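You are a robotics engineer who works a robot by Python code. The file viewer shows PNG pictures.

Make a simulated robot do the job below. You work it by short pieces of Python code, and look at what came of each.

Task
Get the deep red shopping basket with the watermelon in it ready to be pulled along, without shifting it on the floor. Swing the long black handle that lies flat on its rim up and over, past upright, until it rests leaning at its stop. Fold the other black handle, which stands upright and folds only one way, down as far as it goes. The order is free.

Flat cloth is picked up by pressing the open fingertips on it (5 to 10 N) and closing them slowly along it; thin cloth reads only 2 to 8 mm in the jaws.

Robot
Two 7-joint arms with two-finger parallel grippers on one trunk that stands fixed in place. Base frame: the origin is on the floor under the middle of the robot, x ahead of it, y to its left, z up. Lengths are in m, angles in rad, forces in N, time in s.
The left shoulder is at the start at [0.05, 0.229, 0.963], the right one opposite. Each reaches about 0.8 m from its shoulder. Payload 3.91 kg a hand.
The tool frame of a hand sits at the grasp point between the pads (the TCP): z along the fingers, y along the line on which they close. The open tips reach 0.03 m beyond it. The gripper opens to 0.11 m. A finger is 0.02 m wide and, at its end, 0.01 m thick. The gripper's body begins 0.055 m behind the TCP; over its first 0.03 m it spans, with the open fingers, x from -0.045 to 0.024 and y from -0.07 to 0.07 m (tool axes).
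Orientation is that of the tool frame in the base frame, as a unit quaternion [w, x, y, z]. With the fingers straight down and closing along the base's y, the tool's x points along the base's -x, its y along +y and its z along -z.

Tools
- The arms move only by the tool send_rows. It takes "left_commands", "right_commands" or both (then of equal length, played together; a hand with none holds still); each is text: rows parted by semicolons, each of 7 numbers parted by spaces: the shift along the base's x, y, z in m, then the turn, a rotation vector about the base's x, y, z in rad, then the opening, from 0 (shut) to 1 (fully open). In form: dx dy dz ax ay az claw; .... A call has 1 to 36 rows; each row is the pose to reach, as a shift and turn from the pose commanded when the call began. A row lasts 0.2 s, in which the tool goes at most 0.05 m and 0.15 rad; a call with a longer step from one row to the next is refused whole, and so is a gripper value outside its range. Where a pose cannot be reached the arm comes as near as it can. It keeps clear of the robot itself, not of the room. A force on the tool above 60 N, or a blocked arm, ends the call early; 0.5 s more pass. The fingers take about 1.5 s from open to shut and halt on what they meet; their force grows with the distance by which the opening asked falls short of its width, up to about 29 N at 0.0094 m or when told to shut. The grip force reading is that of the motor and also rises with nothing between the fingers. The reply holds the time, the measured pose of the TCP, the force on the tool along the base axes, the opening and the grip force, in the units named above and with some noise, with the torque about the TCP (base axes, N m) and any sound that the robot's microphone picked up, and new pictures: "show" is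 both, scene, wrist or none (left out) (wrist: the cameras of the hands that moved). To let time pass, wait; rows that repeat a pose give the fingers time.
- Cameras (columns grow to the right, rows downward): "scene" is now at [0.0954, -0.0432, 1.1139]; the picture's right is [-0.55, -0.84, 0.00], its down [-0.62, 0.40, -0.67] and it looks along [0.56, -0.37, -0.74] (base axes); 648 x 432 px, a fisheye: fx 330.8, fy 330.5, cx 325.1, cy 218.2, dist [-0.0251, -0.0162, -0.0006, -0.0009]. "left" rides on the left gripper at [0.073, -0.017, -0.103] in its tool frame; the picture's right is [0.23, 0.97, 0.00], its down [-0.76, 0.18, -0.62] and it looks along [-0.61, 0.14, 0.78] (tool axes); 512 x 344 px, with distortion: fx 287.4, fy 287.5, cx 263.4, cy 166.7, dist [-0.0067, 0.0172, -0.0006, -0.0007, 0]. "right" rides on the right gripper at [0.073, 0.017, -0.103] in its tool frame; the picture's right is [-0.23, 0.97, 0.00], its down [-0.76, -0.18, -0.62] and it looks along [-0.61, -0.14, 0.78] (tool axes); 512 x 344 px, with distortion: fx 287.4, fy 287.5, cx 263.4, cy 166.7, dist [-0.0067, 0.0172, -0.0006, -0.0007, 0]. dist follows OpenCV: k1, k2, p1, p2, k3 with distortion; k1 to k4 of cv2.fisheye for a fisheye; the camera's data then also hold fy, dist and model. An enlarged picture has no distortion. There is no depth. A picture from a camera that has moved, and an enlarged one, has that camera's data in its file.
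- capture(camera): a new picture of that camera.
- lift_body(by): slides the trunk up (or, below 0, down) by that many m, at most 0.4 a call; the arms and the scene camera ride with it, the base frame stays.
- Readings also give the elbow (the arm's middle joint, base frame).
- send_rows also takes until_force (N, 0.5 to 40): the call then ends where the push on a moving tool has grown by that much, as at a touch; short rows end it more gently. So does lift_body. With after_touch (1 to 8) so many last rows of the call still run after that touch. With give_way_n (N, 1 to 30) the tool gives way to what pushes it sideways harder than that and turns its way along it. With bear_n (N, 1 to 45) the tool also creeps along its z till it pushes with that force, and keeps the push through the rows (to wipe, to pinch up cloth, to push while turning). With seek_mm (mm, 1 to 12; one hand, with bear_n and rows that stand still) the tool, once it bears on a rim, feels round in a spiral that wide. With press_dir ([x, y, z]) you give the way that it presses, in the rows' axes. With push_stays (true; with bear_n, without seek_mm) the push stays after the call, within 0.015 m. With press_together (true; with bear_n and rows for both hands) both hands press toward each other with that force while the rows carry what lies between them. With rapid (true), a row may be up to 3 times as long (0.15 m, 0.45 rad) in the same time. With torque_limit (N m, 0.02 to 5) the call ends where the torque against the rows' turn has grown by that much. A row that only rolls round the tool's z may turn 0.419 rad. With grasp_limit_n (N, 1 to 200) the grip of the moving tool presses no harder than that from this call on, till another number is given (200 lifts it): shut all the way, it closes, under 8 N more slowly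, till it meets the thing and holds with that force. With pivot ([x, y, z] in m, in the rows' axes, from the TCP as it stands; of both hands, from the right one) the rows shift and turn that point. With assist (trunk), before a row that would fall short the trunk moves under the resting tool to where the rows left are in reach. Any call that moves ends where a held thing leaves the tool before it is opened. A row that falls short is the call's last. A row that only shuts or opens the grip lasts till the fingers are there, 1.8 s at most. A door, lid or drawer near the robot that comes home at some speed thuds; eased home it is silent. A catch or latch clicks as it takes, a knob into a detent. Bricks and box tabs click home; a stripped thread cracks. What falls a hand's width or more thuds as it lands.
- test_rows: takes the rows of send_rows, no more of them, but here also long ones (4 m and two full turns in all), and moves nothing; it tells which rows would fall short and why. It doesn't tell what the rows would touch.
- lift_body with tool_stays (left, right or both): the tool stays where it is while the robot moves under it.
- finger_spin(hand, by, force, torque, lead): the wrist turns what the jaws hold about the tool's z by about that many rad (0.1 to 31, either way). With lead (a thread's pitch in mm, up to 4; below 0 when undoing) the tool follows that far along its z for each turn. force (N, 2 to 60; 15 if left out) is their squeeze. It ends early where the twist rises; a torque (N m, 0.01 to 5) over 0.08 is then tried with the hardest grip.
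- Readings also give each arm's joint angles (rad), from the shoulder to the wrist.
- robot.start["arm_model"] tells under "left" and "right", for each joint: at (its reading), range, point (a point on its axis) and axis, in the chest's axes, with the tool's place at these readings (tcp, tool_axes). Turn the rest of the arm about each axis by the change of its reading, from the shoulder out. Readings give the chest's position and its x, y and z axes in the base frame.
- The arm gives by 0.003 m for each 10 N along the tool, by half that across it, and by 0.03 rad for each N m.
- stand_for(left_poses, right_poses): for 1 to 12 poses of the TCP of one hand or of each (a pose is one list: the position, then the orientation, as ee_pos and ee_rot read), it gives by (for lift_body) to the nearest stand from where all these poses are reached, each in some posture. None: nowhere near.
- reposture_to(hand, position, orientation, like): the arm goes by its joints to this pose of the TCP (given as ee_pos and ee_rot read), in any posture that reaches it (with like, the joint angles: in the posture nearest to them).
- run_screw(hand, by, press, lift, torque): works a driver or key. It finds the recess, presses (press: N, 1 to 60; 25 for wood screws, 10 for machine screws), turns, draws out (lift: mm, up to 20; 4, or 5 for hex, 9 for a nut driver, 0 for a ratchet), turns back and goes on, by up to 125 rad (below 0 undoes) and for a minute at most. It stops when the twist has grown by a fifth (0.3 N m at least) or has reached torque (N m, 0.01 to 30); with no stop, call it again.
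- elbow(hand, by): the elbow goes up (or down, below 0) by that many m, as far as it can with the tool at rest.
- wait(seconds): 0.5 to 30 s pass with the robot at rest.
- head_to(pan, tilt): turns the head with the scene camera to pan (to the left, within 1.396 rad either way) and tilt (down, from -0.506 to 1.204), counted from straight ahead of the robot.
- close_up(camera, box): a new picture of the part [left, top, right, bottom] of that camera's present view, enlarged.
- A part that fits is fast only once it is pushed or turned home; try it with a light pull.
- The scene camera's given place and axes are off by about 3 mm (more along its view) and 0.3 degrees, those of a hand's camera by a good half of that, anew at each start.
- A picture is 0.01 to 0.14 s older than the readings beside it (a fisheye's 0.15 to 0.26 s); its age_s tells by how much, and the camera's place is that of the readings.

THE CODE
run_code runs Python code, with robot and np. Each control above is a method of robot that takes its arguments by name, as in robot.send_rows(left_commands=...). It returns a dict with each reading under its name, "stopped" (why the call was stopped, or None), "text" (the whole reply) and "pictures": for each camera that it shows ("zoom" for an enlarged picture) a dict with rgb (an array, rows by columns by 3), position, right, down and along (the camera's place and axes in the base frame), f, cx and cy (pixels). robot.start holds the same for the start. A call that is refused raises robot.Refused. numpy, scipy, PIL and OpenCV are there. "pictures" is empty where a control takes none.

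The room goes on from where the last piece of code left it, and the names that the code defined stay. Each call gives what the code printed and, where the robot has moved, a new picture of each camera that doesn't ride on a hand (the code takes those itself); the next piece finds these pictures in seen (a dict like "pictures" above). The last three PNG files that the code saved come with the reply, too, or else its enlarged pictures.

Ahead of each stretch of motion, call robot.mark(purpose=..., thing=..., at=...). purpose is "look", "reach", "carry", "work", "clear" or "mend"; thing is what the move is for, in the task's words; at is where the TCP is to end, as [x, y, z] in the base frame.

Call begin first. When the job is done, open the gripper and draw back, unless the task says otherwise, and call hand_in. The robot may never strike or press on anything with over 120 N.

Request:
begin()

```text
The code runs in /workdir/runs/start0.
clock: 0.0
left_ee_pos: [0.4815, -0.0046, 1.0526]
left_ee_rot: [0.0, 0.0, 1.0, 0.0]
left_ft_force: [0.2, 0.0, -0.3]
left_moment: [0.02, -0.02, -0.04]
left_opening: 0.1098
left_grasp_force: 0.0
left_joint angles: [2.051, 0.016, -1.372, 0.922, 1.859, -2.011, 1.021]
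left_elbow: [0.3224, 0.213, 1.1084]
right_ee_pos: [0.2867, -0.3866, 0.9595]
right_ee_rot: [0.0, 0.002, 1.0, 0.001]
right_ft_force: [0.6, 0.3, -0.8]
right_moment: [0.01, 0.0, 0.01]
right_opening: 0.1097
right_grasp_force: 0.0
right_joint angles: [0.387, 2.086, -0.014, 2.093, 2.19, -1.662, 0.447]
right_elbow: [0.0118, -0.4981, 1.1123]
trunk travel left (down, up): [-0.183, 0.32]
chest position: [0.0007, 0.0007, 0.9619]
chest axes: [[1.0, -0.0002, 0.0], [0.0002, 1.0, 0.0], [0.0, 0.0, 1.0]]
head pan, tilt: [-0.578, 0.834]
at 0 s; pictures: scene
```

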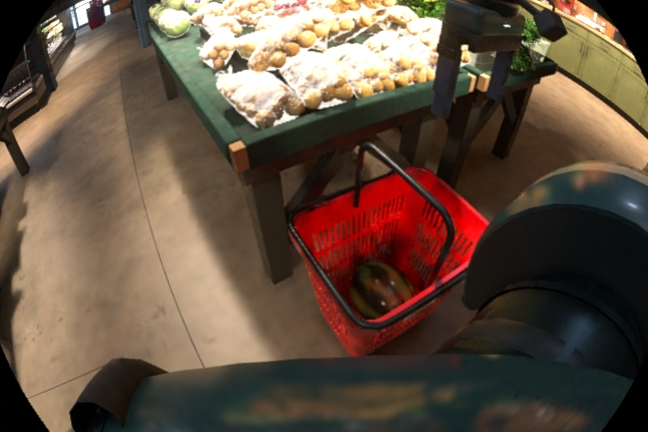

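```python
from PIL import Image
import cv2
print(robot.start.keys())
print(robot.start['arm_model'])
p=robot.start['pictures']['scene']
print({k:v for k,v in p.items() if k!='rgb'})
z=robot.close_up(camera='scene',box=[270,120,510,370])
print(z['text'])
def save(p,n): Image.fromarray(np.asarray(p['rgb']).astype(np.uint8)).save(n)
Z0=z['pictures']['zoom']
print({k:v for k,v in Z0.items() if k!='rgb'}, Z0['rgb'].shape)
save(Z0,'z0.png')
R0=robot.capture(camera='right')['pictures']['right']; save(R0,'r0.png')
L0=robot.capture(camera='left')['pictures']['left']; save(L0,'l0.png')
print({k:v for k,v in R0.items() if k!='rgb'})
```

```text
dict_keys(['stopped', 'text', 'clock', 'left_ee_pos', 'left_ee_rot', 'left_ft_force', 'left_moment', 'left_opening', 'left_grasp_force', 'left_joint angles', 'left_elbow', 'right_ee_pos', 'right_ee_rot', 'right_ft_force', 'right_moment', 'right_opening', 'right_grasp_force', 'right_joint angles', 'right_elbow', 'trunk travel left (down, up)', 'chest position', 'chest axes', 'head pan, tilt', 'pictures', 'arm_model'])
{'left': {'at': [2.05094, 0.01658, -1.37148, 0.92188, 1.85947, -2.0101, 1.02084], 'range': [[-1.15192, 2.96706], [-0.40143, 2.56563], [-2.56563, 2.56563], [0.03491, 2.51327], [-2.86234, 2.86234], [-2.00713, 2.00713], [-3.00197, 3.00197]], 'point': [[0.05, 0.1646, 0.0], [0.05, 0.229, 0.0], [0.1325, 0.2305, 0.043], [0.3234, 0.2145, 0.1468], [0.384, 0.1526, 0.1928], [0.4808, -0.0046, 0.2795], [0.4807, -0.0046, 0.2245]], 'axis': [[0.0, -1.0, 0.0], [-0.462, 0.0, 0.8869], [-0.8868, -0.0166, -0.4619], [0.4557, -0.1979, -0.8678], [-0.4745, 0.7709, -0.4249], [-0.8517, -0.524, 0.0004], [0.0005, -0.0001, 1.0]], 'slides': [False, False, False, False, False, False, False], 'tcp': [0.4807, -0.0046, 0.0895], 'tool_axes': [[-1.0, -0.0016, 0.0005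], [-0.0016, 1.0, 0.0001], [-0.0005, 0.0001, -1.0]]}, 'right': {'at': [0.38799, 2.08584, -0.01396, 2.09265, 2.18952, -1.66103, 0.44663], 'range': [[-1.15192, 2.96706], [-0.40143, 2.56563], [-2.56563, 2.56563], [0.03491, 2.51327], [-2.86234, 2.86234], [-2.00713, 2.00713], [-3.00197, 3.00197]], 'point': [[0.05, -0.1646, 0.0], [0.05, -0.229, 0.0], [0.0327, -0.3099, 0.0424], [0.0108, -0.4989, 0.1487], [0.1032, -0.473, 0.169], [0.2867, -0.3857, 0.1875], [0.2867, -0.3857, 0.1325]], 'axis': [[0.0, -1.0, 0.0], [-0.9257, 0.0, -0.3782], [-0.1863, -0.8703, 0.456], [-0.3162, 0.4926, 0.8108], [0.8993, 0.4279, 0.0907], [0.4296, -0.903, 0.0007], [0.0008, -0.0004, -1.0]], 'slides': [False, False, False, False, False, False, False], 'tcp': [0.2868, -0.3858, -0.0025], 'tool_axes': [[-1.0, 0.0026, -0.0008], [0.0026, 1.0, -0.0004], [0.0008, -0.0004, -1.0]]}}
{'position': array([ 0.0954, -0.0432,  1.1139]), 'right': array([-0.5465, -0.8375,  0.    ]), 'down': array([-0.6205,  0.4049, -0.6716]), 'along': array([ 0.5625, -0.367 , -0.7409]), 'f': 330.8, 'cx': 325.1, 'cy': 218.2, 'fy': 330.5, 'dist': array([-0.0251, -0.0162, -0.0006, -0.0009]), 'model': 'fisheye', 'age_s': 0.177}
2.11 times; it has an f, cx and cy of its own
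{'position': array([ 0.0954, -0.0432,  1.1139]), 'right': array([-0.5465, -0.8375,  0.    ]), 'down': array([-0.6205,  0.4049, -0.6716]), 'along': array([ 0.5625, -0.367 , -0.7409]), 'f': 699.3, 'cx': 142.5, 'cy': 244.8, 'age_s': 0.177} (648, 648, 3)
{'position': array([ 0.2156, -0.3684,  1.0636]), 'right': array([ 0.2291,  0.9734, -0.001 ]), 'down': array([ 0.761 , -0.1785,  0.6238]), 'along': array([ 0.607 , -0.1437, -0.7816]), 'f': 287.4, 'cx': 263.4, 'cy': 166.7, 'fy': 287.5, 'dist': array([-0.0067,  0.0172, -0.0006, -0.0007,  0.    ]), 'model': 'radial', 'age_s': 0.023}
at 0 s; pictures: z0.png, r0.png, l0.png
```

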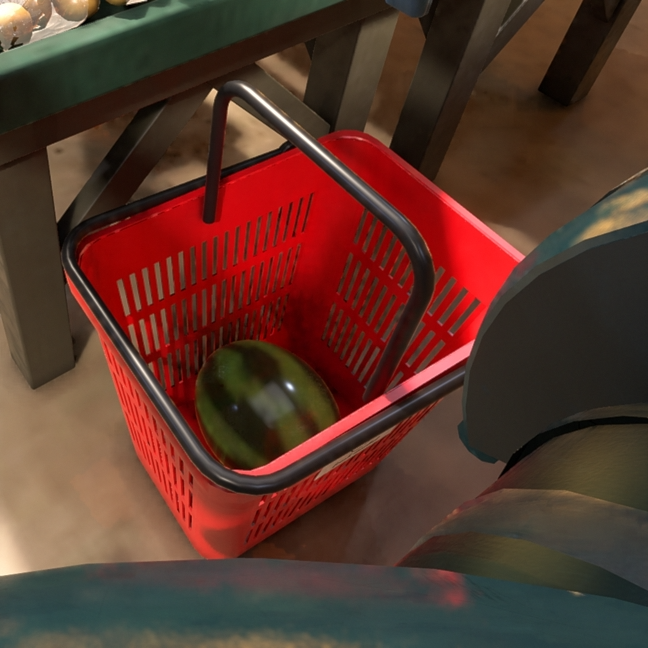

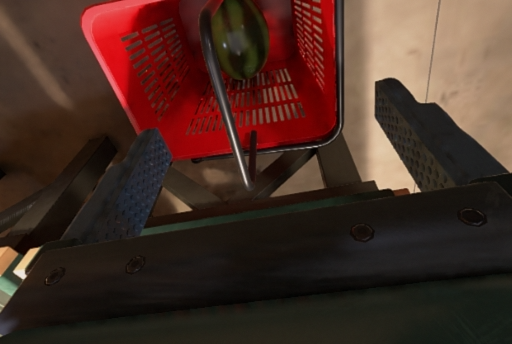

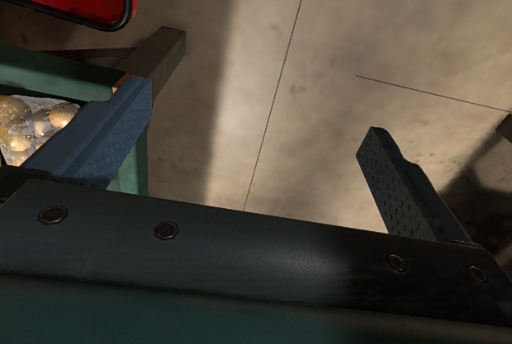

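```python
def cu(cam,box,n):
    p=robot.close_up(camera=cam,box=box)['pictures']['zoom']; save(p,n); print(n,p['rgb'].shape,p['f'],p['cx'],p['cy']); return p
RZ=cu('right',[70,0,360,210],'rz.png')
RZ2=cu('right',[160,90,290,200],'rz2.png')
SZ2=cu('scene',[335,125,435,225],'sz2.png')
```

```text
rz.png (346, 512, 3) 473.4 335.3 274.1
rz2.png (346, 512, 3) 902.7 376.5 240.8
sz2.png (648, 648, 3) 1981.4 -59.5 603.2
at 0 s; pictures: rz.png, rz2.png, sz2.png
```

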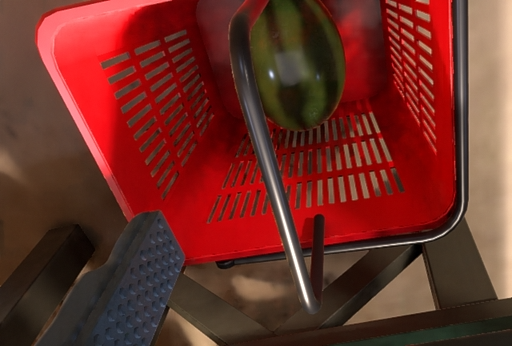

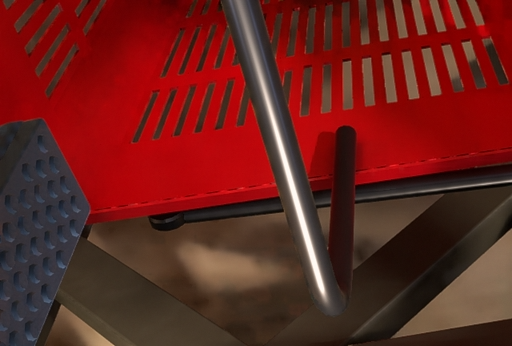

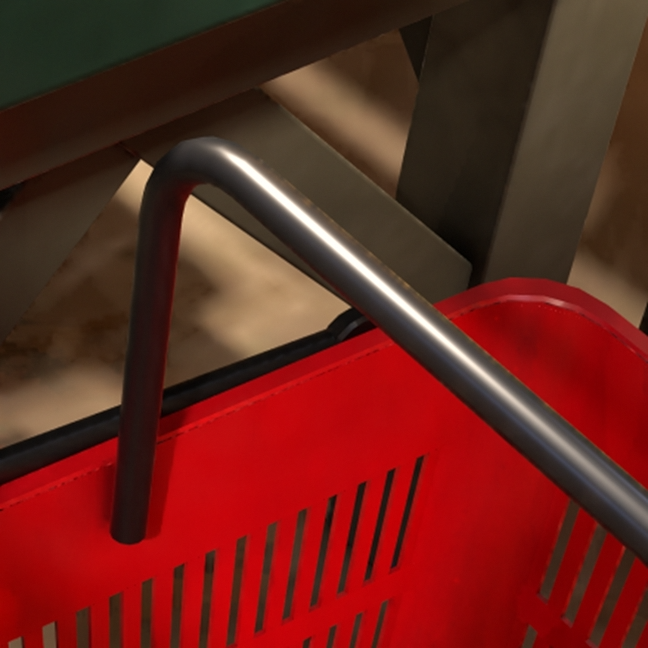

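```python
def ray(p,u,v):
    f=p['f']; fy=p.get('fy',f)
    if 'dist' in p and p.get('model')=='fisheye':
        K=np.array([[f,0,p['cx']],[0,fy,p['cy']],[0,0,1.]])
        x,y=cv2.fisheye.undistortPoints(np.array([[[u,v]]],float),K,np.array(p['dist'],float))[0,0]
    elif 'dist' in p:
        K=np.array([[f,0,p['cx']],[0,fy,p['cy']],[0,0,1.]])
        x,y=cv2.undistortPoints(np.array([[[u,v]]],float),K,np.array(p['dist'],float))[0,0]
    else:
        x=(u-p['cx'])/f; y=(v-p['cy'])/fy
    d=x*np.array(p['right'])+y*np.array(p['down'])+np.array(p['along'])
    return np.array(p['position']),d/np.linalg.norm(d)
def proj(p,P):
    P=np.atleast_2d(np.array(P,float))-p['position']
    c=np.stack([P@p['right'],P@p['down'],P@p['along']],1)
    f=p['f']; fy=p.get('fy',f)
    K=np.array([[f,0,p['cx']],[0,fy,p['cy']],[0,0,1.]])
    if 'dist' in p and p.get('model')=='fisheye':
        return cv2.fisheye.projectPoints(c[None],np.zeros(3),np.zeros(3),K,np.array(p['dist'],float))[0][0]
    d=np.array(p['dist'],float) if 'dist' in p else np.zeros(5)
    return cv2.projectPoints(c,np.zeros(3),np.zeros(3),K,d)[0][:,0]
def tri(*obs):
    A=np.zeros((3,3));b=np.zeros(3);rs=[]
    for p,u,v in obs:
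        o,d=ray(p,u,v);M=np.eye(3)-np.outer(d,d);A+=M;b+=M@o;rs.append((o,M))
    X=np.linalg.solve(A,b)
    return X.round(4),[round(float(np.linalg.norm(M@(X-o))),4) for o,M in rs]
def atz(p,u,v,z):
    o,d=ray(p,u,v); return o+d*(z-o[2])/d[2]
print(tri((SZ2,129,535),(RZ2,346,133)))
print(tri((SZ2,347,322),(RZ2,166,220)))
print(tri((SZ2,190,160),(RZ2,332,303)))
SZ3=cu('scene',[280,190,400,340],'sz3.png')
SZ4=cu('scene',[380,190,500,330],'sz4.png')
RZ3=cu('right',[240,0,400,160],'rz3.png')
```

```text
(array([ 0.5976, -0.4827,  0.4289]), [0.0045, 0.0045])
(array([ 0.6303, -0.6452,  0.4612]), [0.0078, 0.0078])
(array([ 0.5833, -0.4819,  0.6518]), [0.0049, 0.0049])
sz3.png (648, 648, 3) 1341.7 257.6 116.7
sz4.png (648, 648, 3) 1313.8 -194.8 125.5
rz3.png (346, 512, 3) 621.2 133.3 360.0
at 0 s; pictures: sz3.png, sz4.png, rz3.png
```

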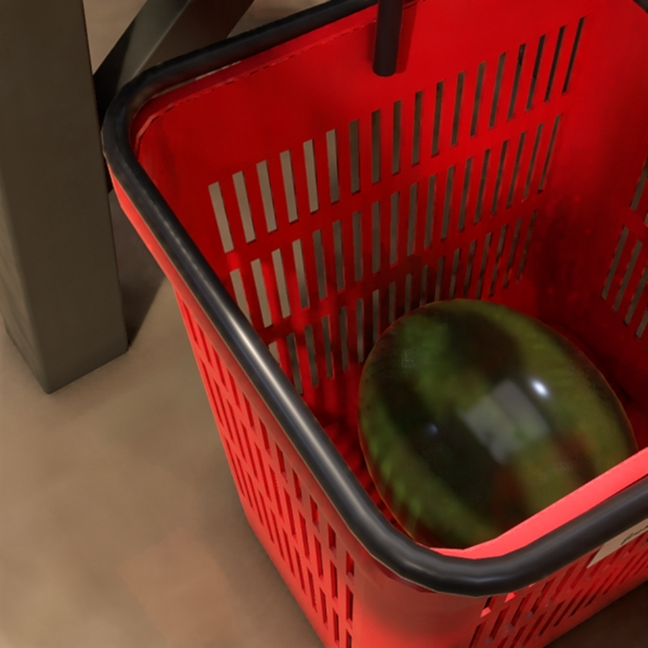

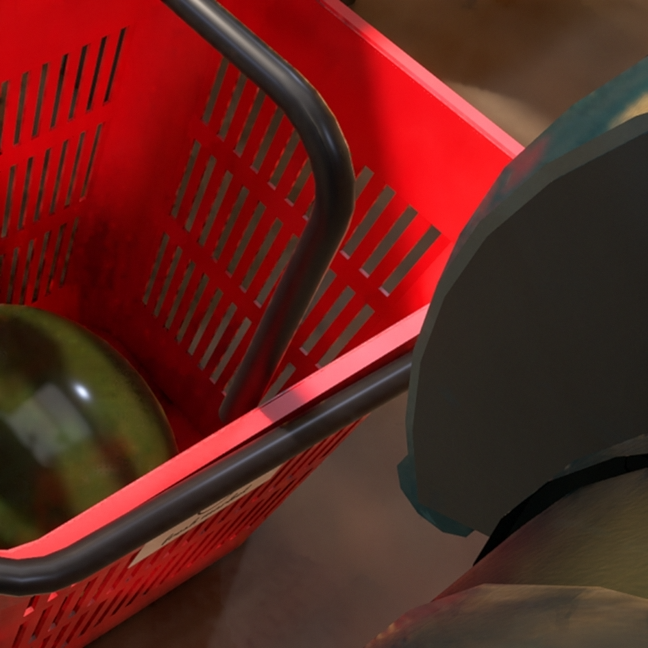

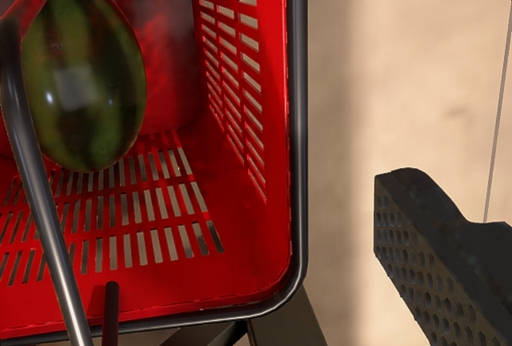

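```python
LZ=cu('left',[0,0,200,135],'lz.png')
for n,p,pts in [('Z0',Z0,[(68,255),(130,205),(285,150),(110,325),(190,445),(240,484),(330,450),(460,378),(345,131),(440,190),(520,255)]),
  ('RZ3',RZ3,[(297,10),(298,150),(298,255),(285,295),(240,314),(130,327)]),
  ('RZ',RZ,[(42,15),(38,45),(120,205),(130,1),(190,263)])]:
    for u,v in pts: print(n,u,v,atz(p,u,v,0.46).round(3))
big=lambda p,s:Image.fromarray(p['rgb']).resize((p['rgb'].shape[1]*s,p['rgb'].shape[0]*s),Image.LANCZOS)
big(RZ2,2).save('a.png'); big(RZ3,2).save('b.png')
```

```text
lz.png (346, 512, 3) 735.0 670.8 425.5
Z0 68 255 [ 0.628 -0.28   0.46 ]
Z0 130 205 [ 0.661 -0.392  0.46 ]
Z0 285 150 [ 0.634 -0.639  0.46 ]
Z0 110 325 [ 0.509 -0.268  0.46 ]
Z0 190 445 [ 0.339 -0.259  0.46 ]
Z0 240 484 [ 0.28  -0.276  0.46 ]
Z0 330 450 [ 0.258 -0.373  0.46 ]
Z0 460 378 [ 0.243 -0.548  0.46 ]
Z0 345 131 [ 0.618 -0.742  0.46 ]
Z0 440 190 [ 0.455 -0.761  0.46 ]
Z0 520 255 [ 0.321 -0.752  0.46 ]
RZ3 297 10 [ 0.343 -0.255  0.46 ]
RZ3 298 150 [ 0.465 -0.262  0.46 ]
RZ3 298 255 [ 0.582 -0.27   0.46 ]
RZ3 285 295 [ 0.631 -0.288  0.46 ]
RZ3 240 314 [ 0.646 -0.342  0.46 ]
RZ3 130 327 [ 0.634 -0.472  0.46 ]
RZ 42 15 [ 0.242 -0.717  0.46 ]
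RZ 38 45 [ 0.268 -0.741  0.46 ]
RZ 120 205 [ 0.487 -0.756  0.46 ]
RZ 130 1 [ 0.252 -0.613  0.46 ]
RZ 190 263 [ 0.609 -0.701  0.46 ]
at 0 s; pictures: lz.png, a.png, b.png
```

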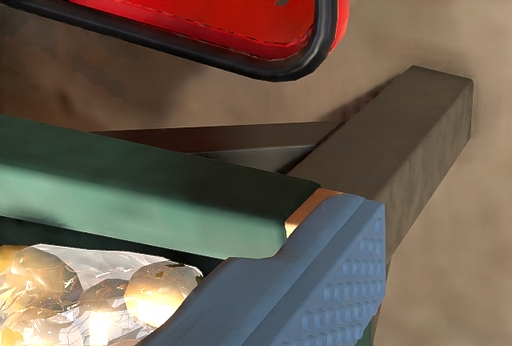

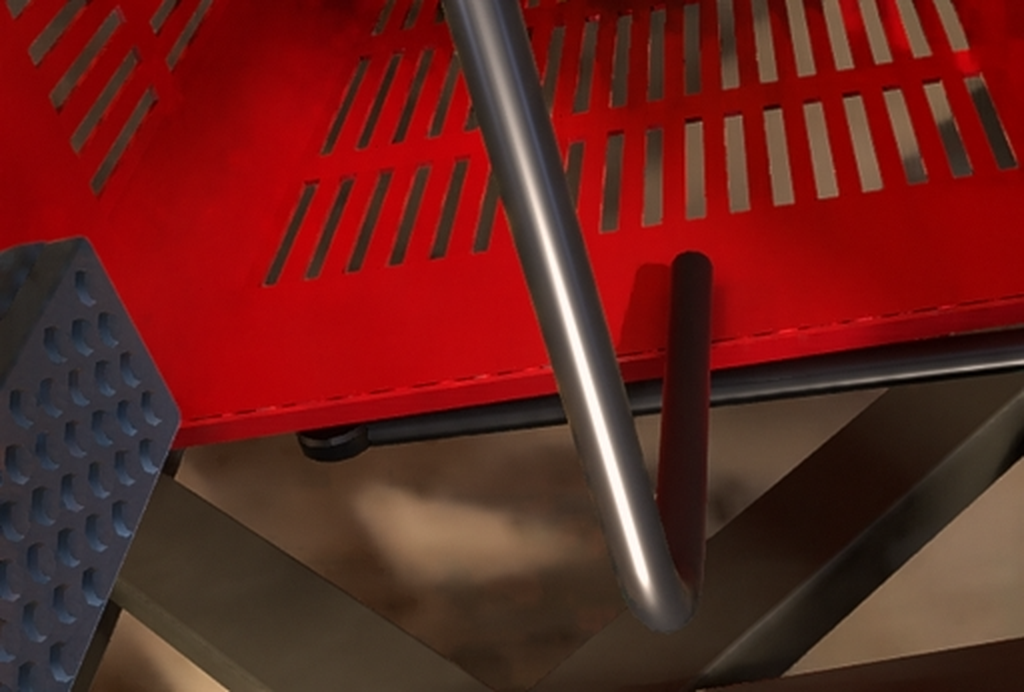

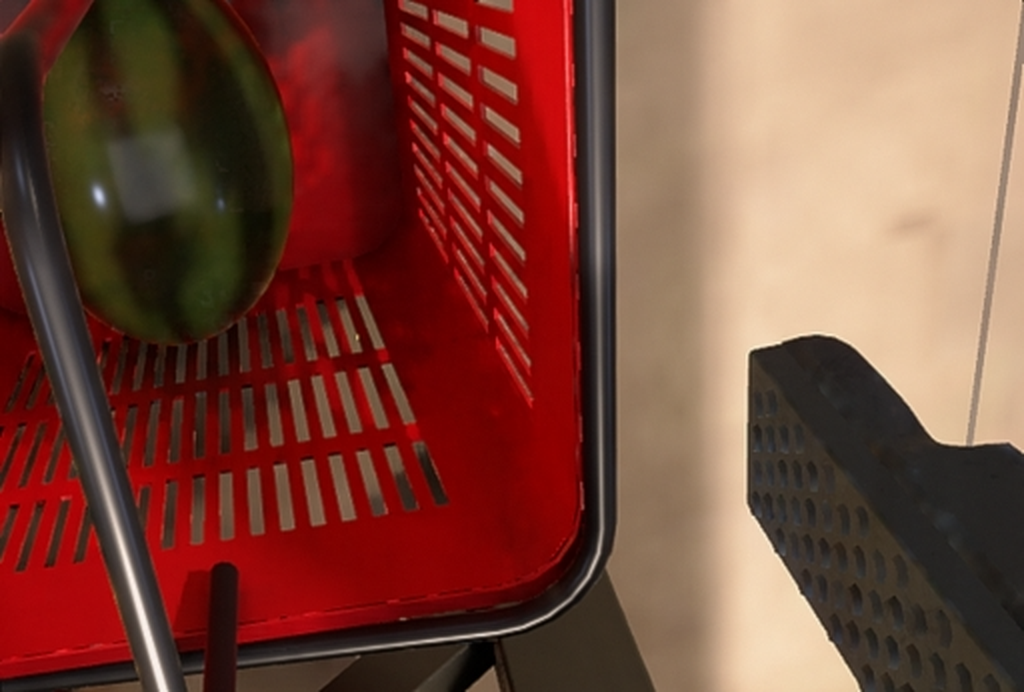

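```python
from scipy.optimize import least_squares
from scipy.spatial.transform import Rotation as Rot
from PIL import ImageDraw
def ucurve(w,L,rc,n=12):
    pts=[(w,0),(w,L-rc)]
    for a in np.linspace(0,np.pi/2,n)[1:]: pts.append((w-rc+rc*np.cos(a),L-rc+rc*np.sin(a)))
    pts=pts+[(-a,b) for a,b in pts[::-1]]
    return np.array(pts)
def handle(c,yaw,w,L,rc,th):
    ex=np.array([np.cos(yaw),np.sin(yaw),0]);ey=np.array([-np.sin(yaw),np.cos(yaw),0]);ez=np.array([0,0,1.])
    u=ucurve(w,L,rc); r=ey*np.cos(th)+ez*np.sin(th)
    return np.array(c)+u[:,:1]*ex+u[:,1:]*r
def raydist(o,d,C):
    a=np.cross(d,[0,0,1.]);a/=np.linalg.norm(a);b=np.cross(d,a)
    Q=np.stack([(C-o)@a,(C-o)@b],1)
    A=Q[:-1];B=Q[1:];E=B-A;t=np.clip(-(A*E).sum(1)/((E*E).sum(1)+1e-12),0,1)
    N=A+E*t[:,None];D=np.linalg.norm(N,axis=1);i=D.argmin()
    return D[i]*np.sign(E[i,0]*N[i,1]-E[i,1]*N[i,0])
Sobs=[(SZ2,[(137,440),(148,320),(162,210),(195,160),(250,188),(340,262),(450,358),(560,456),(640,526)]),
 (SZ4,[(195,10),(260,70),(310,118),(334,190),(310,258),(280,322),(245,395)]),
 (RZ,[(240,50),(253,110),(270,170),(290,240),(304,285),(318,250),(316,285)])]
Lobs=[(SZ3,[(340,10),(200,58),(135,90),(115,140),(170,240),(250,360),(330,480),(400,555),(480,579),(560,548),(640,503)]),
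 (SZ4,[(130,533),(280,447),(400,376)]),
 (RZ3,[(297,10),(298,150),(298,255),(285,295),(240,314),(130,327)]),
 (LZ,[(60,10),(170,42),(270,71),(315,52),(327,10)])]
pobs=[('s',SZ2,129,535),('s',RZ2,346,133),('l',SZ2,350,326),('l',RZ2,166,220)]
def camid(p): return 0 if p['position'][0]<0.15 else (1 if p['position'][1]<-0.2 else 2)
def cray(p,u,v,x):
    o,d=ray(p,u,v);k=13+6*camid(p)
    return o+x[k:k+3],Rot.from_rotvec(x[k+3:k+6]).apply(d)
def model(x):
    cx,cy,cz,yaw,w,L,rc,th,sy,sz,sw,sL,src=x[:13]
    ey=np.array([-np.sin(yaw),np.cos(yaw),0])
    cs=np.array([cx,cy,sz])+ey*sy
    return handle([cx,cy,cz],yaw,w,L,rc,th),handle(cs,yaw,sw,sL,src,np.pi/2+x[31]),cs
def res(x):
    CL,CS,_=model(x);r=[]
    for C,ob in((CS,Sobs),(CL,Lobs)):
        for p,pts in ob:
            for u,v in pts: r.append(raydist(*cray(p,u,v,x),C)/0.0015)
    for k,p,u,v in pobs:
        o,d=cray(p,u,v,x);X=(CS if k=='s' else CL)[0]
        r+=list(np.cross(X-o,d)/0.002)
    for i,(s,a) in enumerate([(0.003,0.0052),(0.002,0.004),(0.002,0.004)]):
        k=13+6*i; r+=list(x[k:k+3]/s)+list(x[k+3:k+6]/a)
    r.append(x[31]/0.05)
    return np.array(r)
x0=np.r_[0.435,-0.63,0.46,-0.06,0.195,0.37,0.05,0.0,0.16,0.43,0.165,0.23,0.04,np.zeros(19)]
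sol=least_squares(res,x0);x=sol.x
print(x[:13].round(4),x[13:].round(4),sol.cost)
print(np.sqrt(np.diag(np.linalg.inv(sol.jac.T@sol.jac)))[:13].round(4))
print(model(x)[2])
S0=robot.start['pictures']['scene']
ST=cu('scene',[200,110,300,210],'st.png')
```

```text
[ 0.4276 -0.6317  0.4637 -0.0567  0.1947  0.3708  0.0628  0.0334  0.158
  0.4294  0.1587  0.2372  0.0484] [-0.001  -0.0015 -0.0028 -0.002   0.0043 -0.0026  0.0002  0.0004  0.0012
  0.002  -0.0021  0.0003  0.0003  0.0003 -0.      0.0007 -0.0008  0.0006
 -0.0042] 10.09985632772761
[0.0033 0.0058 0.008  0.0047 0.0019 0.0047 0.0026 0.0088 0.0028 0.0082
 0.0018 0.0044 0.004 ]
[ 0.43653259 -0.47397724  0.42943638]
st.png (648, 648, 3) 1900.9 792.2 690.7
at 0 s; pictures: st.png
```

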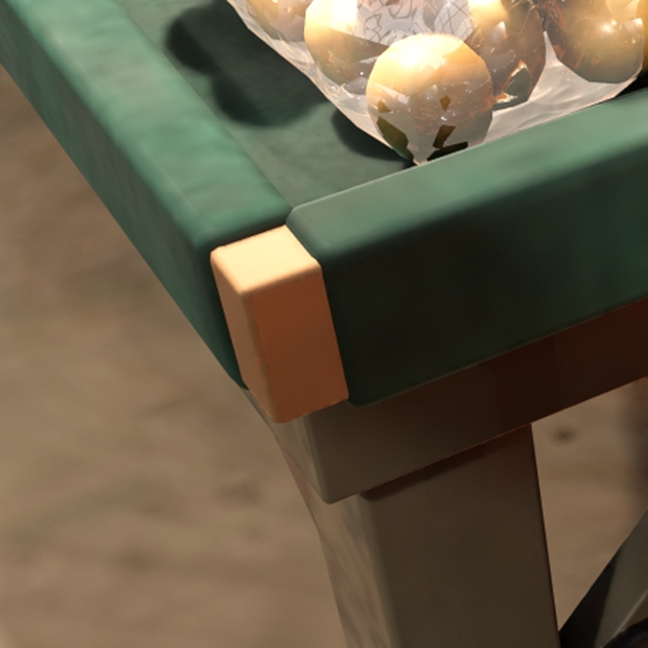

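```python
print('table corner',tri((ST,348,397),(LZ,320,187)), tri((ST,320,265),(LZ,285,222)))
for u,v in [(250,143),(350,110),(430,85),(470,75),(550,62)]:
    print(u,v,atz(S0,u,v,0.78).round(3))
AM=robot.start['arm_model']['right']
def fk(q):
    T=np.eye(4);pts=[]
    for i in range(7):
        a=np.array(AM['axis'][i]);a=a/np.linalg.norm(a);p=np.array(AM['point'][i])
        pts.append(T[:3,:3]@p+T[:3,3])
        R=Rot.from_rotvec(a*(q[i]-AM['at'][i])).as_matrix();M=np.eye(4);M[:3,:3]=R;M[:3,3]=p-R@p
        T=T@M
    return T[:3,:3]@np.array(AM['tcp'])+T[:3,3],T[:3,:3]@np.array(AM['tool_axes']).T,np.array(pts)
P=np.array(AM['point']);print(np.linalg.norm(P[3]-P[1]),np.linalg.norm(P[5]-P[3]))
yaw=x[3];ex=np.array([np.cos(yaw),np.sin(yaw),0]);ey=np.array([-np.sin(yaw),np.cos(yaw),0]);ez=np.array([0,0,1.])
R0t=Rot.from_matrix(np.stack([-ex,ey,-ez],1))
def ori(roll,pitch=0): # roll about hinge axis (+: fingers point to +y), pitch: fingers point to +x
    return Rot.from_rotvec(ex*np.radians(roll))*Rot.from_rotvec(-ey*np.radians(pitch))*R0t
def q(R): a=R.as_quat(); return [float(a[3]),*map(float,a[:3])]
HL=x[:3].copy();RL=x[5];HS=model(x)[2];RS=x[11]
def arc(H,R,th,s=0): t=np.radians(th);return H+ex*s+R*(ey*np.cos(t)+ez*np.sin(t))
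for name,H,R,th,roll in [('s90',HS,RS,90,0),('s135',HS,RS,135,-15),('s180',HS,RS,180,0),('s180',HS,RS,180,-20),('s180',HS,RS,180,-40),('l0',HL,RL,2,0),('l45',HL,RL,45,0),('l90',HL,RL,90,0),('l120',HL,RL,120,0),('l120',HL,RL,120,-20),('l120',HL,RL,120,-40),('l135',HL,RL,135,-30),('l135',HL,RL,135,-60)]:
    for s in (0,-0.08):
        p=arc(H,R,th,s)
        print(name,roll,s,p.round(3),robot.stand_for(right_poses=[list(map(float,p))+q(ori(roll))])['text'])
```

```text
table corner (array([ 0.6367, -0.2058,  0.6759]), [0.0018, 0.0018]) (array([ 0.6368, -0.206 ,  0.7327]), [0.0015, 0.0015])
250 143 [ 0.576 -0.195  0.78 ]
350 110 [ 0.573 -0.416  0.78 ]
430 85 [ 0.586 -0.681  0.78 ]
470 75 [ 0.592 -0.876  0.78 ]
550 62 [ 0.595 -1.6    0.78 ]
0.31063538111425754 0.3007332538978688
s90 0 0 [ 0.437 -0.474  0.667] by: 0.0
s90 0 -0.08 [ 0.357 -0.469  0.667] by: 0.0
s135 -15 0 [ 0.427 -0.641  0.597] by: -0.1
s135 -15 -0.08 [ 0.347 -0.637  0.597] by: -0.1
s180 0 0 [ 0.423 -0.711  0.429] by: None
s180 0 -0.08 [ 0.343 -0.706  0.429] by: None
s180 -20 0 [ 0.423 -0.711  0.429] by: None
s180 -20 -0.08 [ 0.343 -0.706  0.429] by: -0.1
s180 -40 0 [ 0.423 -0.711  0.429] by: None
s180 -40 -0.08 [ 0.343 -0.706  0.429] by: -0.1
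l0 0 0 [ 0.449 -0.262  0.477] by: -0.1
l0 0 -0.08 [ 0.369 -0.257  0.477] by: 0.0
l45 0 0 [ 0.442 -0.37   0.726] by: 0.0
l45 0 -0.08 [ 0.363 -0.365  0.726] by: 0.0
l90 0 0 [ 0.428 -0.632  0.835] by: 0.0
l90 0 -0.08 [ 0.348 -0.627  0.835] by: 0.0
l120 0 0 [ 0.417 -0.817  0.785] by: None
l120 0 -0.08 [ 0.337 -0.812  0.785] by: None
l120 -20 0 [ 0.417 -0.817  0.785] by: None
l120 -20 -0.08 [ 0.337 -0.812  0.785] by: None
l120 -40 0 [ 0.417 -0.817  0.785] by: None
l120 -40 -0.08 [ 0.337 -0.812  0.785] by: 0.0
l135 -30 0 [ 0.413 -0.894  0.726] by: None
l135 -30 -0.08 [ 0.333 -0.889  0.726] by: None
l135 -60 0 [ 0.413 -0.894  0.726] by: None
l135 -60 -0.08 [ 0.333 -0.889  0.726] by: -0.1
at 0 s; pictures: scene
```

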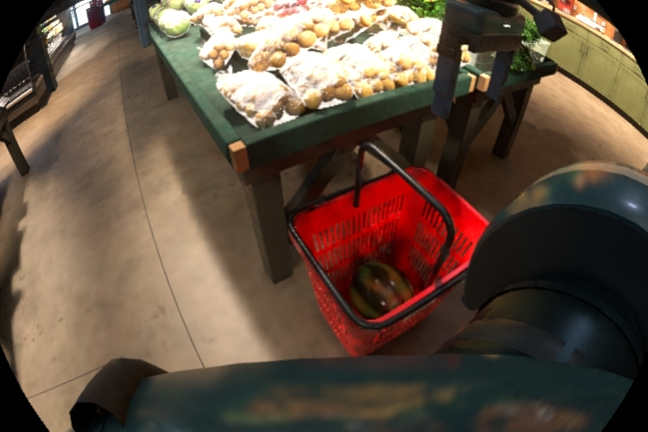

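```python
for p,u,v in [(ST,360,403),(ST,647,298),(SZ2,0,110),(SZ2,280,0),(Z0,0,135),(Z0,340,3),(LZ,0,115),(LZ,150,148),(LZ,310,182)]:
    print(atz(p,u,v,0.676).round(3))
ST2=cu('scene',[380,50,560,200],'st2.png')
RT=cu('right',[120,140,420,260],'rt.png')
```

```text
[ 0.63  -0.206  0.676]
[ 0.628 -0.324  0.676]
[ 0.63  -0.419  0.676]
[ 0.632 -0.561  0.676]
[ 0.627 -0.222  0.676]
[ 0.631 -0.683  0.676]
[ 0.635 -0.399  0.676]
[ 0.635 -0.312  0.676]
[ 0.635 -0.214  0.676]
st2.png (648, 648, 3) 752.3 -126.5 622.3
rt.png (346, 512, 3) 490.0 244.4 115.7
at 0 s; pictures: st2.png, rt.png
```

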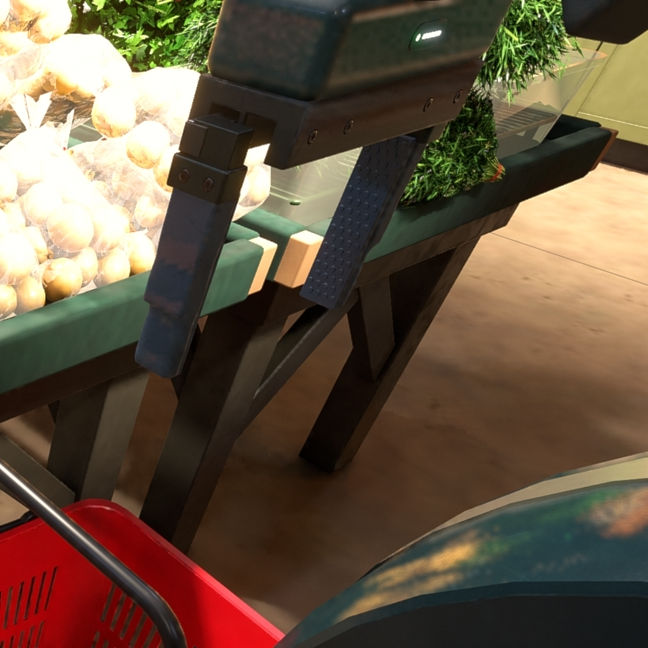

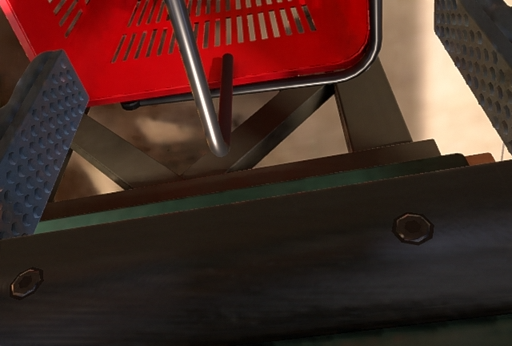

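```python
RT2=cu('right',[350,160,440,220],'rt2.png')
LT=cu('left',[75,45,165,105],'lt.png')
ST3=cu('scene',[215,135,265,185],'st3.png')
for u,v in [(37,222),(250,187),(460,154)]: print(atz(RT,u,v,0.676).round(3))
```

```text
rt2.png (346, 512, 3) 1631.0 -491.9 40.1
lt.png (346, 512, 3) 1641.5 1073.4 695.6
st3.png (648, 648, 3) 2417.3 976.7 772.0
[ 0.621 -0.725  0.676]
[ 0.62  -0.457  0.676]
[ 0.621 -0.225  0.676]
at 0 s; pictures: rt2.png, lt.png, st3.png
```

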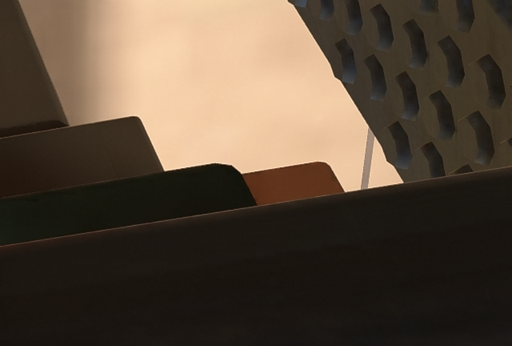

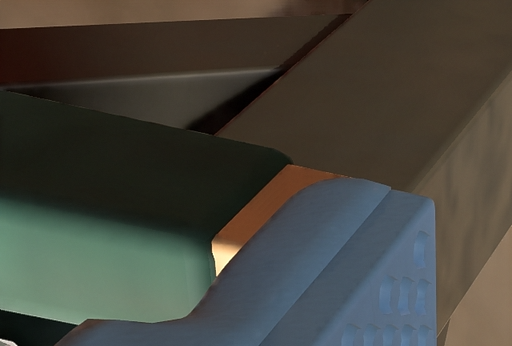

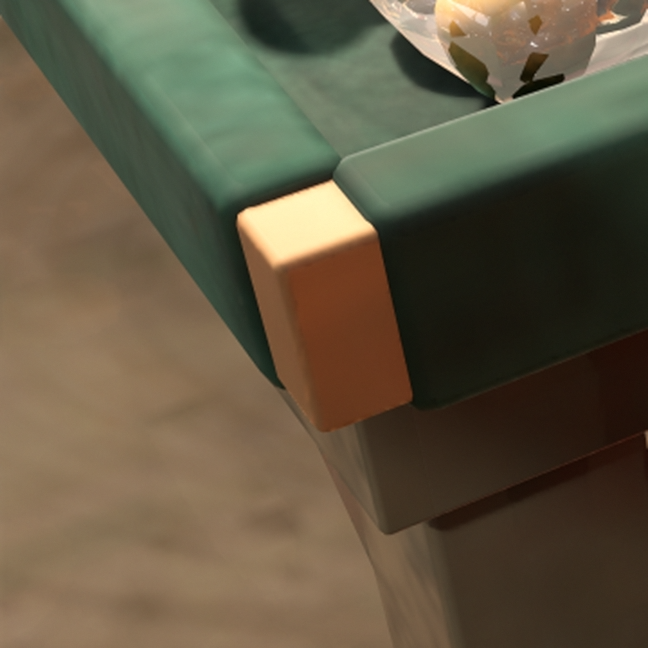

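```python
print('block outer low',tri((ST3,325,431),(RT2,327,162)))
print('beam low',tri((ST3,387,533),(RT2,137,116)))
print('block inner low',tri((ST3,412,401),(RT2,242,174),(LT,291,165)),tri((RT2,242,174),(LT,291,165)))
print('green low',tri((ST3,425,408),(RT2,228,164),(LT,282,152)))
print('leg foot', atz(SZ3,48,393,0),atz(SZ3,128,349,0),atz(LZ,472,80,0),atz(LZ,413,66,0),tri((SZ3,48,393),(LZ,472,80)),tri((SZ3,128,349),(LZ,413,66)))
```

```text
block outer low (array([ 0.6522, -0.183 ,  0.6572]), [0.0043, 0.0043])
beam low (array([ 0.7238, -0.2133,  0.5473]), [0.0052, 0.0052])
block inner low (array([ 0.646 , -0.2114,  0.6612]), [0.0057, 0.0039, 0.0022]) (array([ 0.6452, -0.2136,  0.6583]), [0.0009, 0.0009])
green low (array([ 0.6439, -0.2148,  0.6581]), [0.0064, 0.0045, 0.0024])
leg foot [ 0.75432679 -0.23676804  0.        ] [ 0.75535588 -0.32388916  0.        ] [ 0.74221381 -0.24233534  0.        ] [ 0.74265793 -0.32666702  0.        ] (array([ 0.7297, -0.2319,  0.0422]), [0.0024, 0.0024]) (array([ 0.7301, -0.3142,  0.043 ]), [0.0011, 0.0011])
at 0 s; pictures: none, as the robot has not moved
```

```python
robot.mark(purpose='reach',thing='upright black handle',at=[0.287,-0.387,0.79])
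r=robot.lift_body(by=-0.17);print(r['text'])
R1=robot.capture(camera='right')['pictures']['right']; big(R1,2).save('r1.png')
L1=robot.capture(camera='left')['pictures']['left']; save(L1,'l1.png')
Z1=cu('scene',[240,50,540,350],'z1.png')
```

```text
clock: 2.6
left_ee_pos: [0.4799, -0.0048, 0.8816]
left_ee_rot: [0.0, 0.0, 1.0, 0.0]
left_ft_force: [-0.7, -0.4, -1.0]
left_moment: [0.0, -0.01, -0.01]
left_opening: 0.1098
left_grasp_force: 0.1
left_joint angles: [2.053, 0.016, -1.375, 0.918, 1.862, -2.009, 1.018]
left_elbow: [0.3233, 0.215, 0.9381]
right_ee_pos: [0.2859, -0.3866, 0.79]
right_ee_rot: [0.0, 0.002, 1.0, 0.001]
right_ft_force: [-0.5, 0.4, -0.1]
right_moment: [0.0, 0.02, 0.0]
right_opening: 0.1097
right_grasp_force: 0.1
right_joint angles: [0.387, 2.086, -0.012, 2.091, 2.19, -1.662, 0.447]
right_elbow: [0.0095, -0.4998, 0.9429]
trunk travel left (down, up): [-0.013, 0.49]
chest position: [-0.0004, 0.0004, 0.7923]
chest axes: [[1.0, 0.0, 0.0], [0.0, 1.0, 0.0], [0.0, 0.0, 1.0]]
head pan, tilt: [-0.578, 0.834]
z1.png (648, 648, 3) 533.0 164.1 372.5
at 3 s; pictures: scene, r1.png, l1.png, z1.png
```

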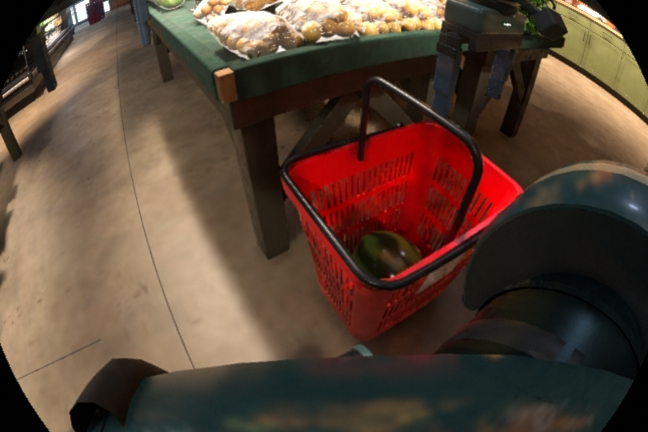

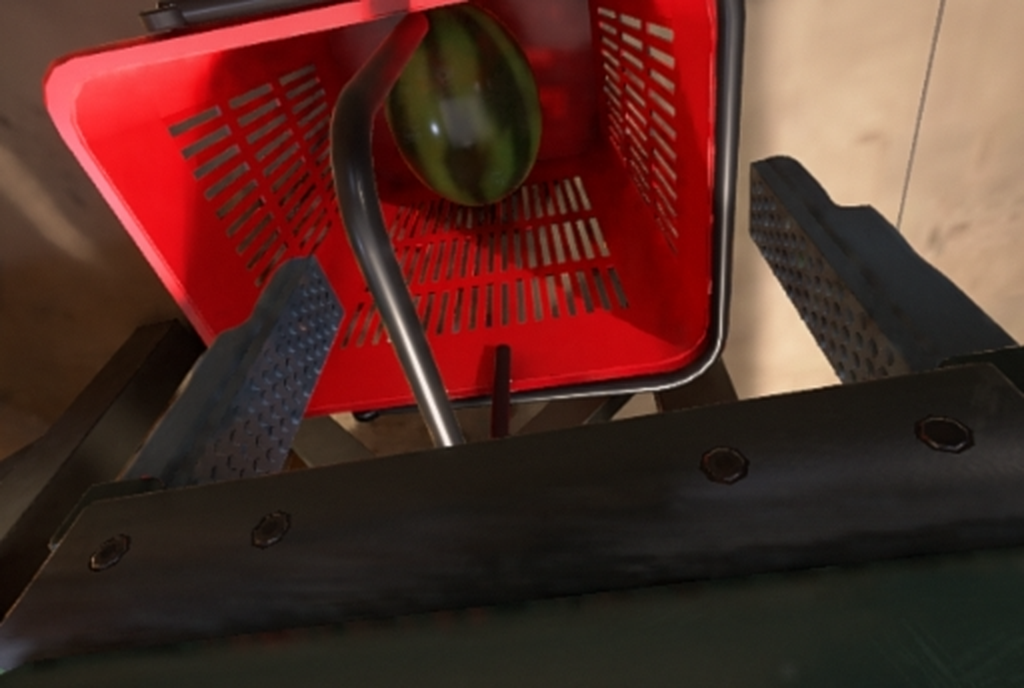

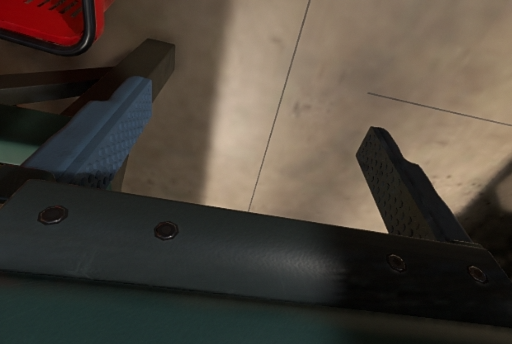

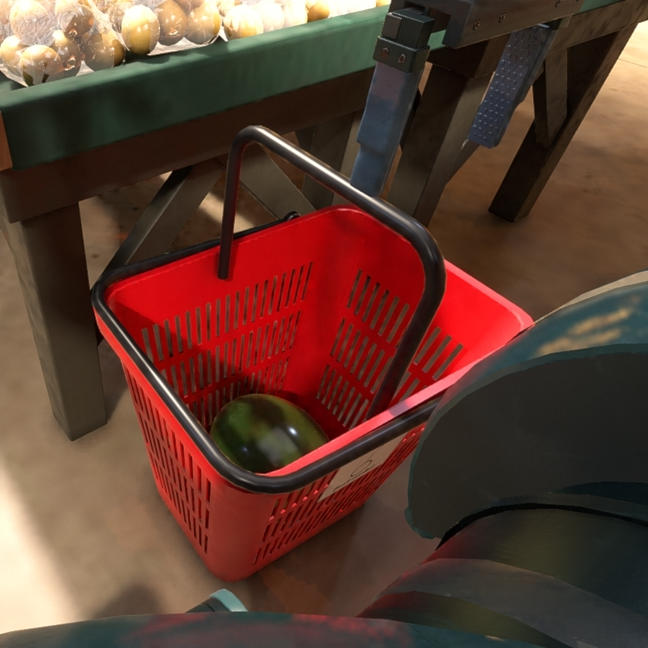

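```python
RA=cu('right',[10,0,230,148],'ra.png'); big(RA,2).save('ra.png')
RB=cu('right',[160,100,380,230],'rb.png'); big(RB,2).save('rb.png')
RC=cu('right',[270,0,420,101],'rc.png'); big(RC,2).save('rc.png')
```

```text
ra.png (346, 512, 3) 670.7 588.5 388.5
rb.png (346, 512, 3) 668.2 240.4 176.5
rc.png (346, 512, 3) 979.5 -22.6 568.5
at 3 s; pictures: ra.png, rb.png, rc.png
```

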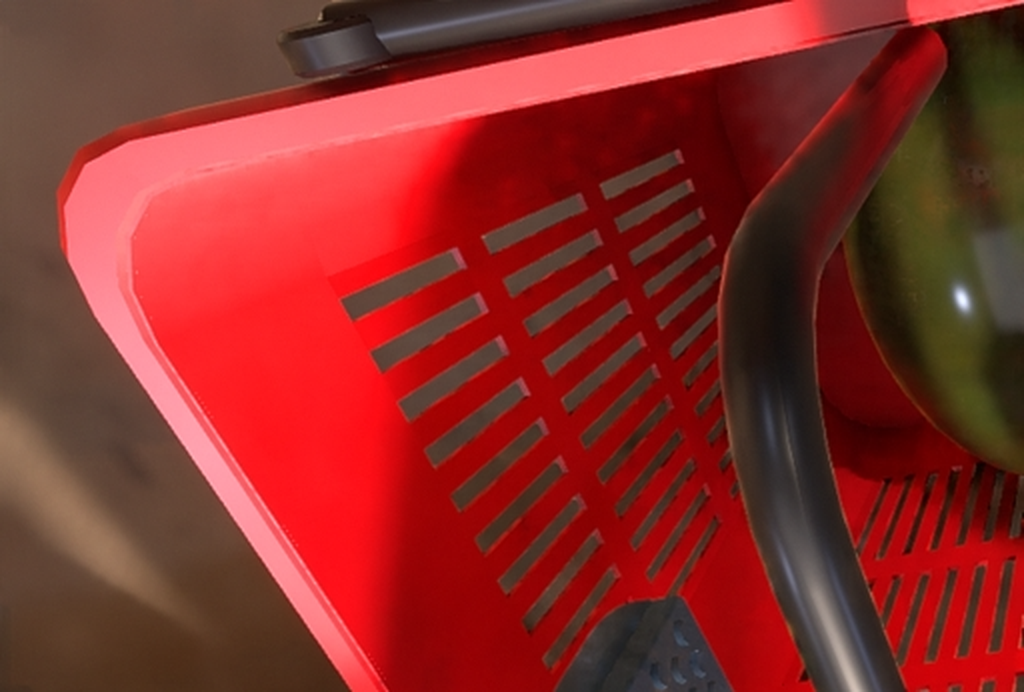

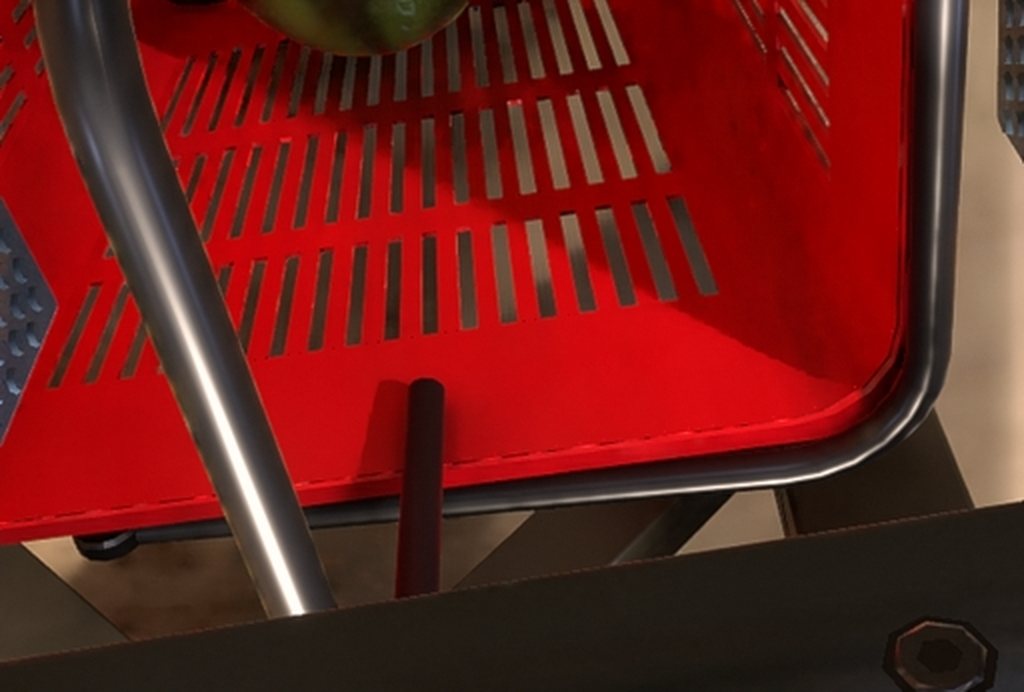

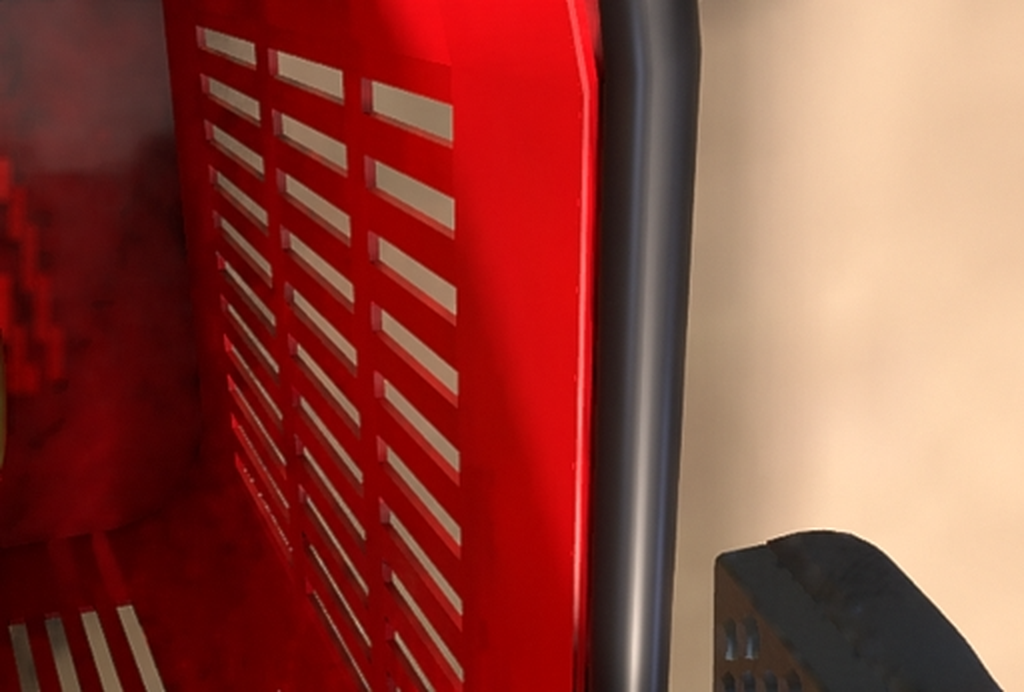

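```python
SA=cu('scene',[275,65,425,215],'sa.png')
SB=cu('scene',[280,180,430,330],'sb.png')
LA=cu('left',[0,0,190,128],'la.png'); big(LA,2).save('la.png')
S1=seen['scene']
```

```text
sa.png (648, 648, 3) 1261.2 213.7 660.3
sb.png (648, 648, 3) 1328.2 190.3 160.1
la.png (346, 512, 3) 774.8 706.6 448.5
at 3 s; pictures: sa.png, sb.png, la.png
```

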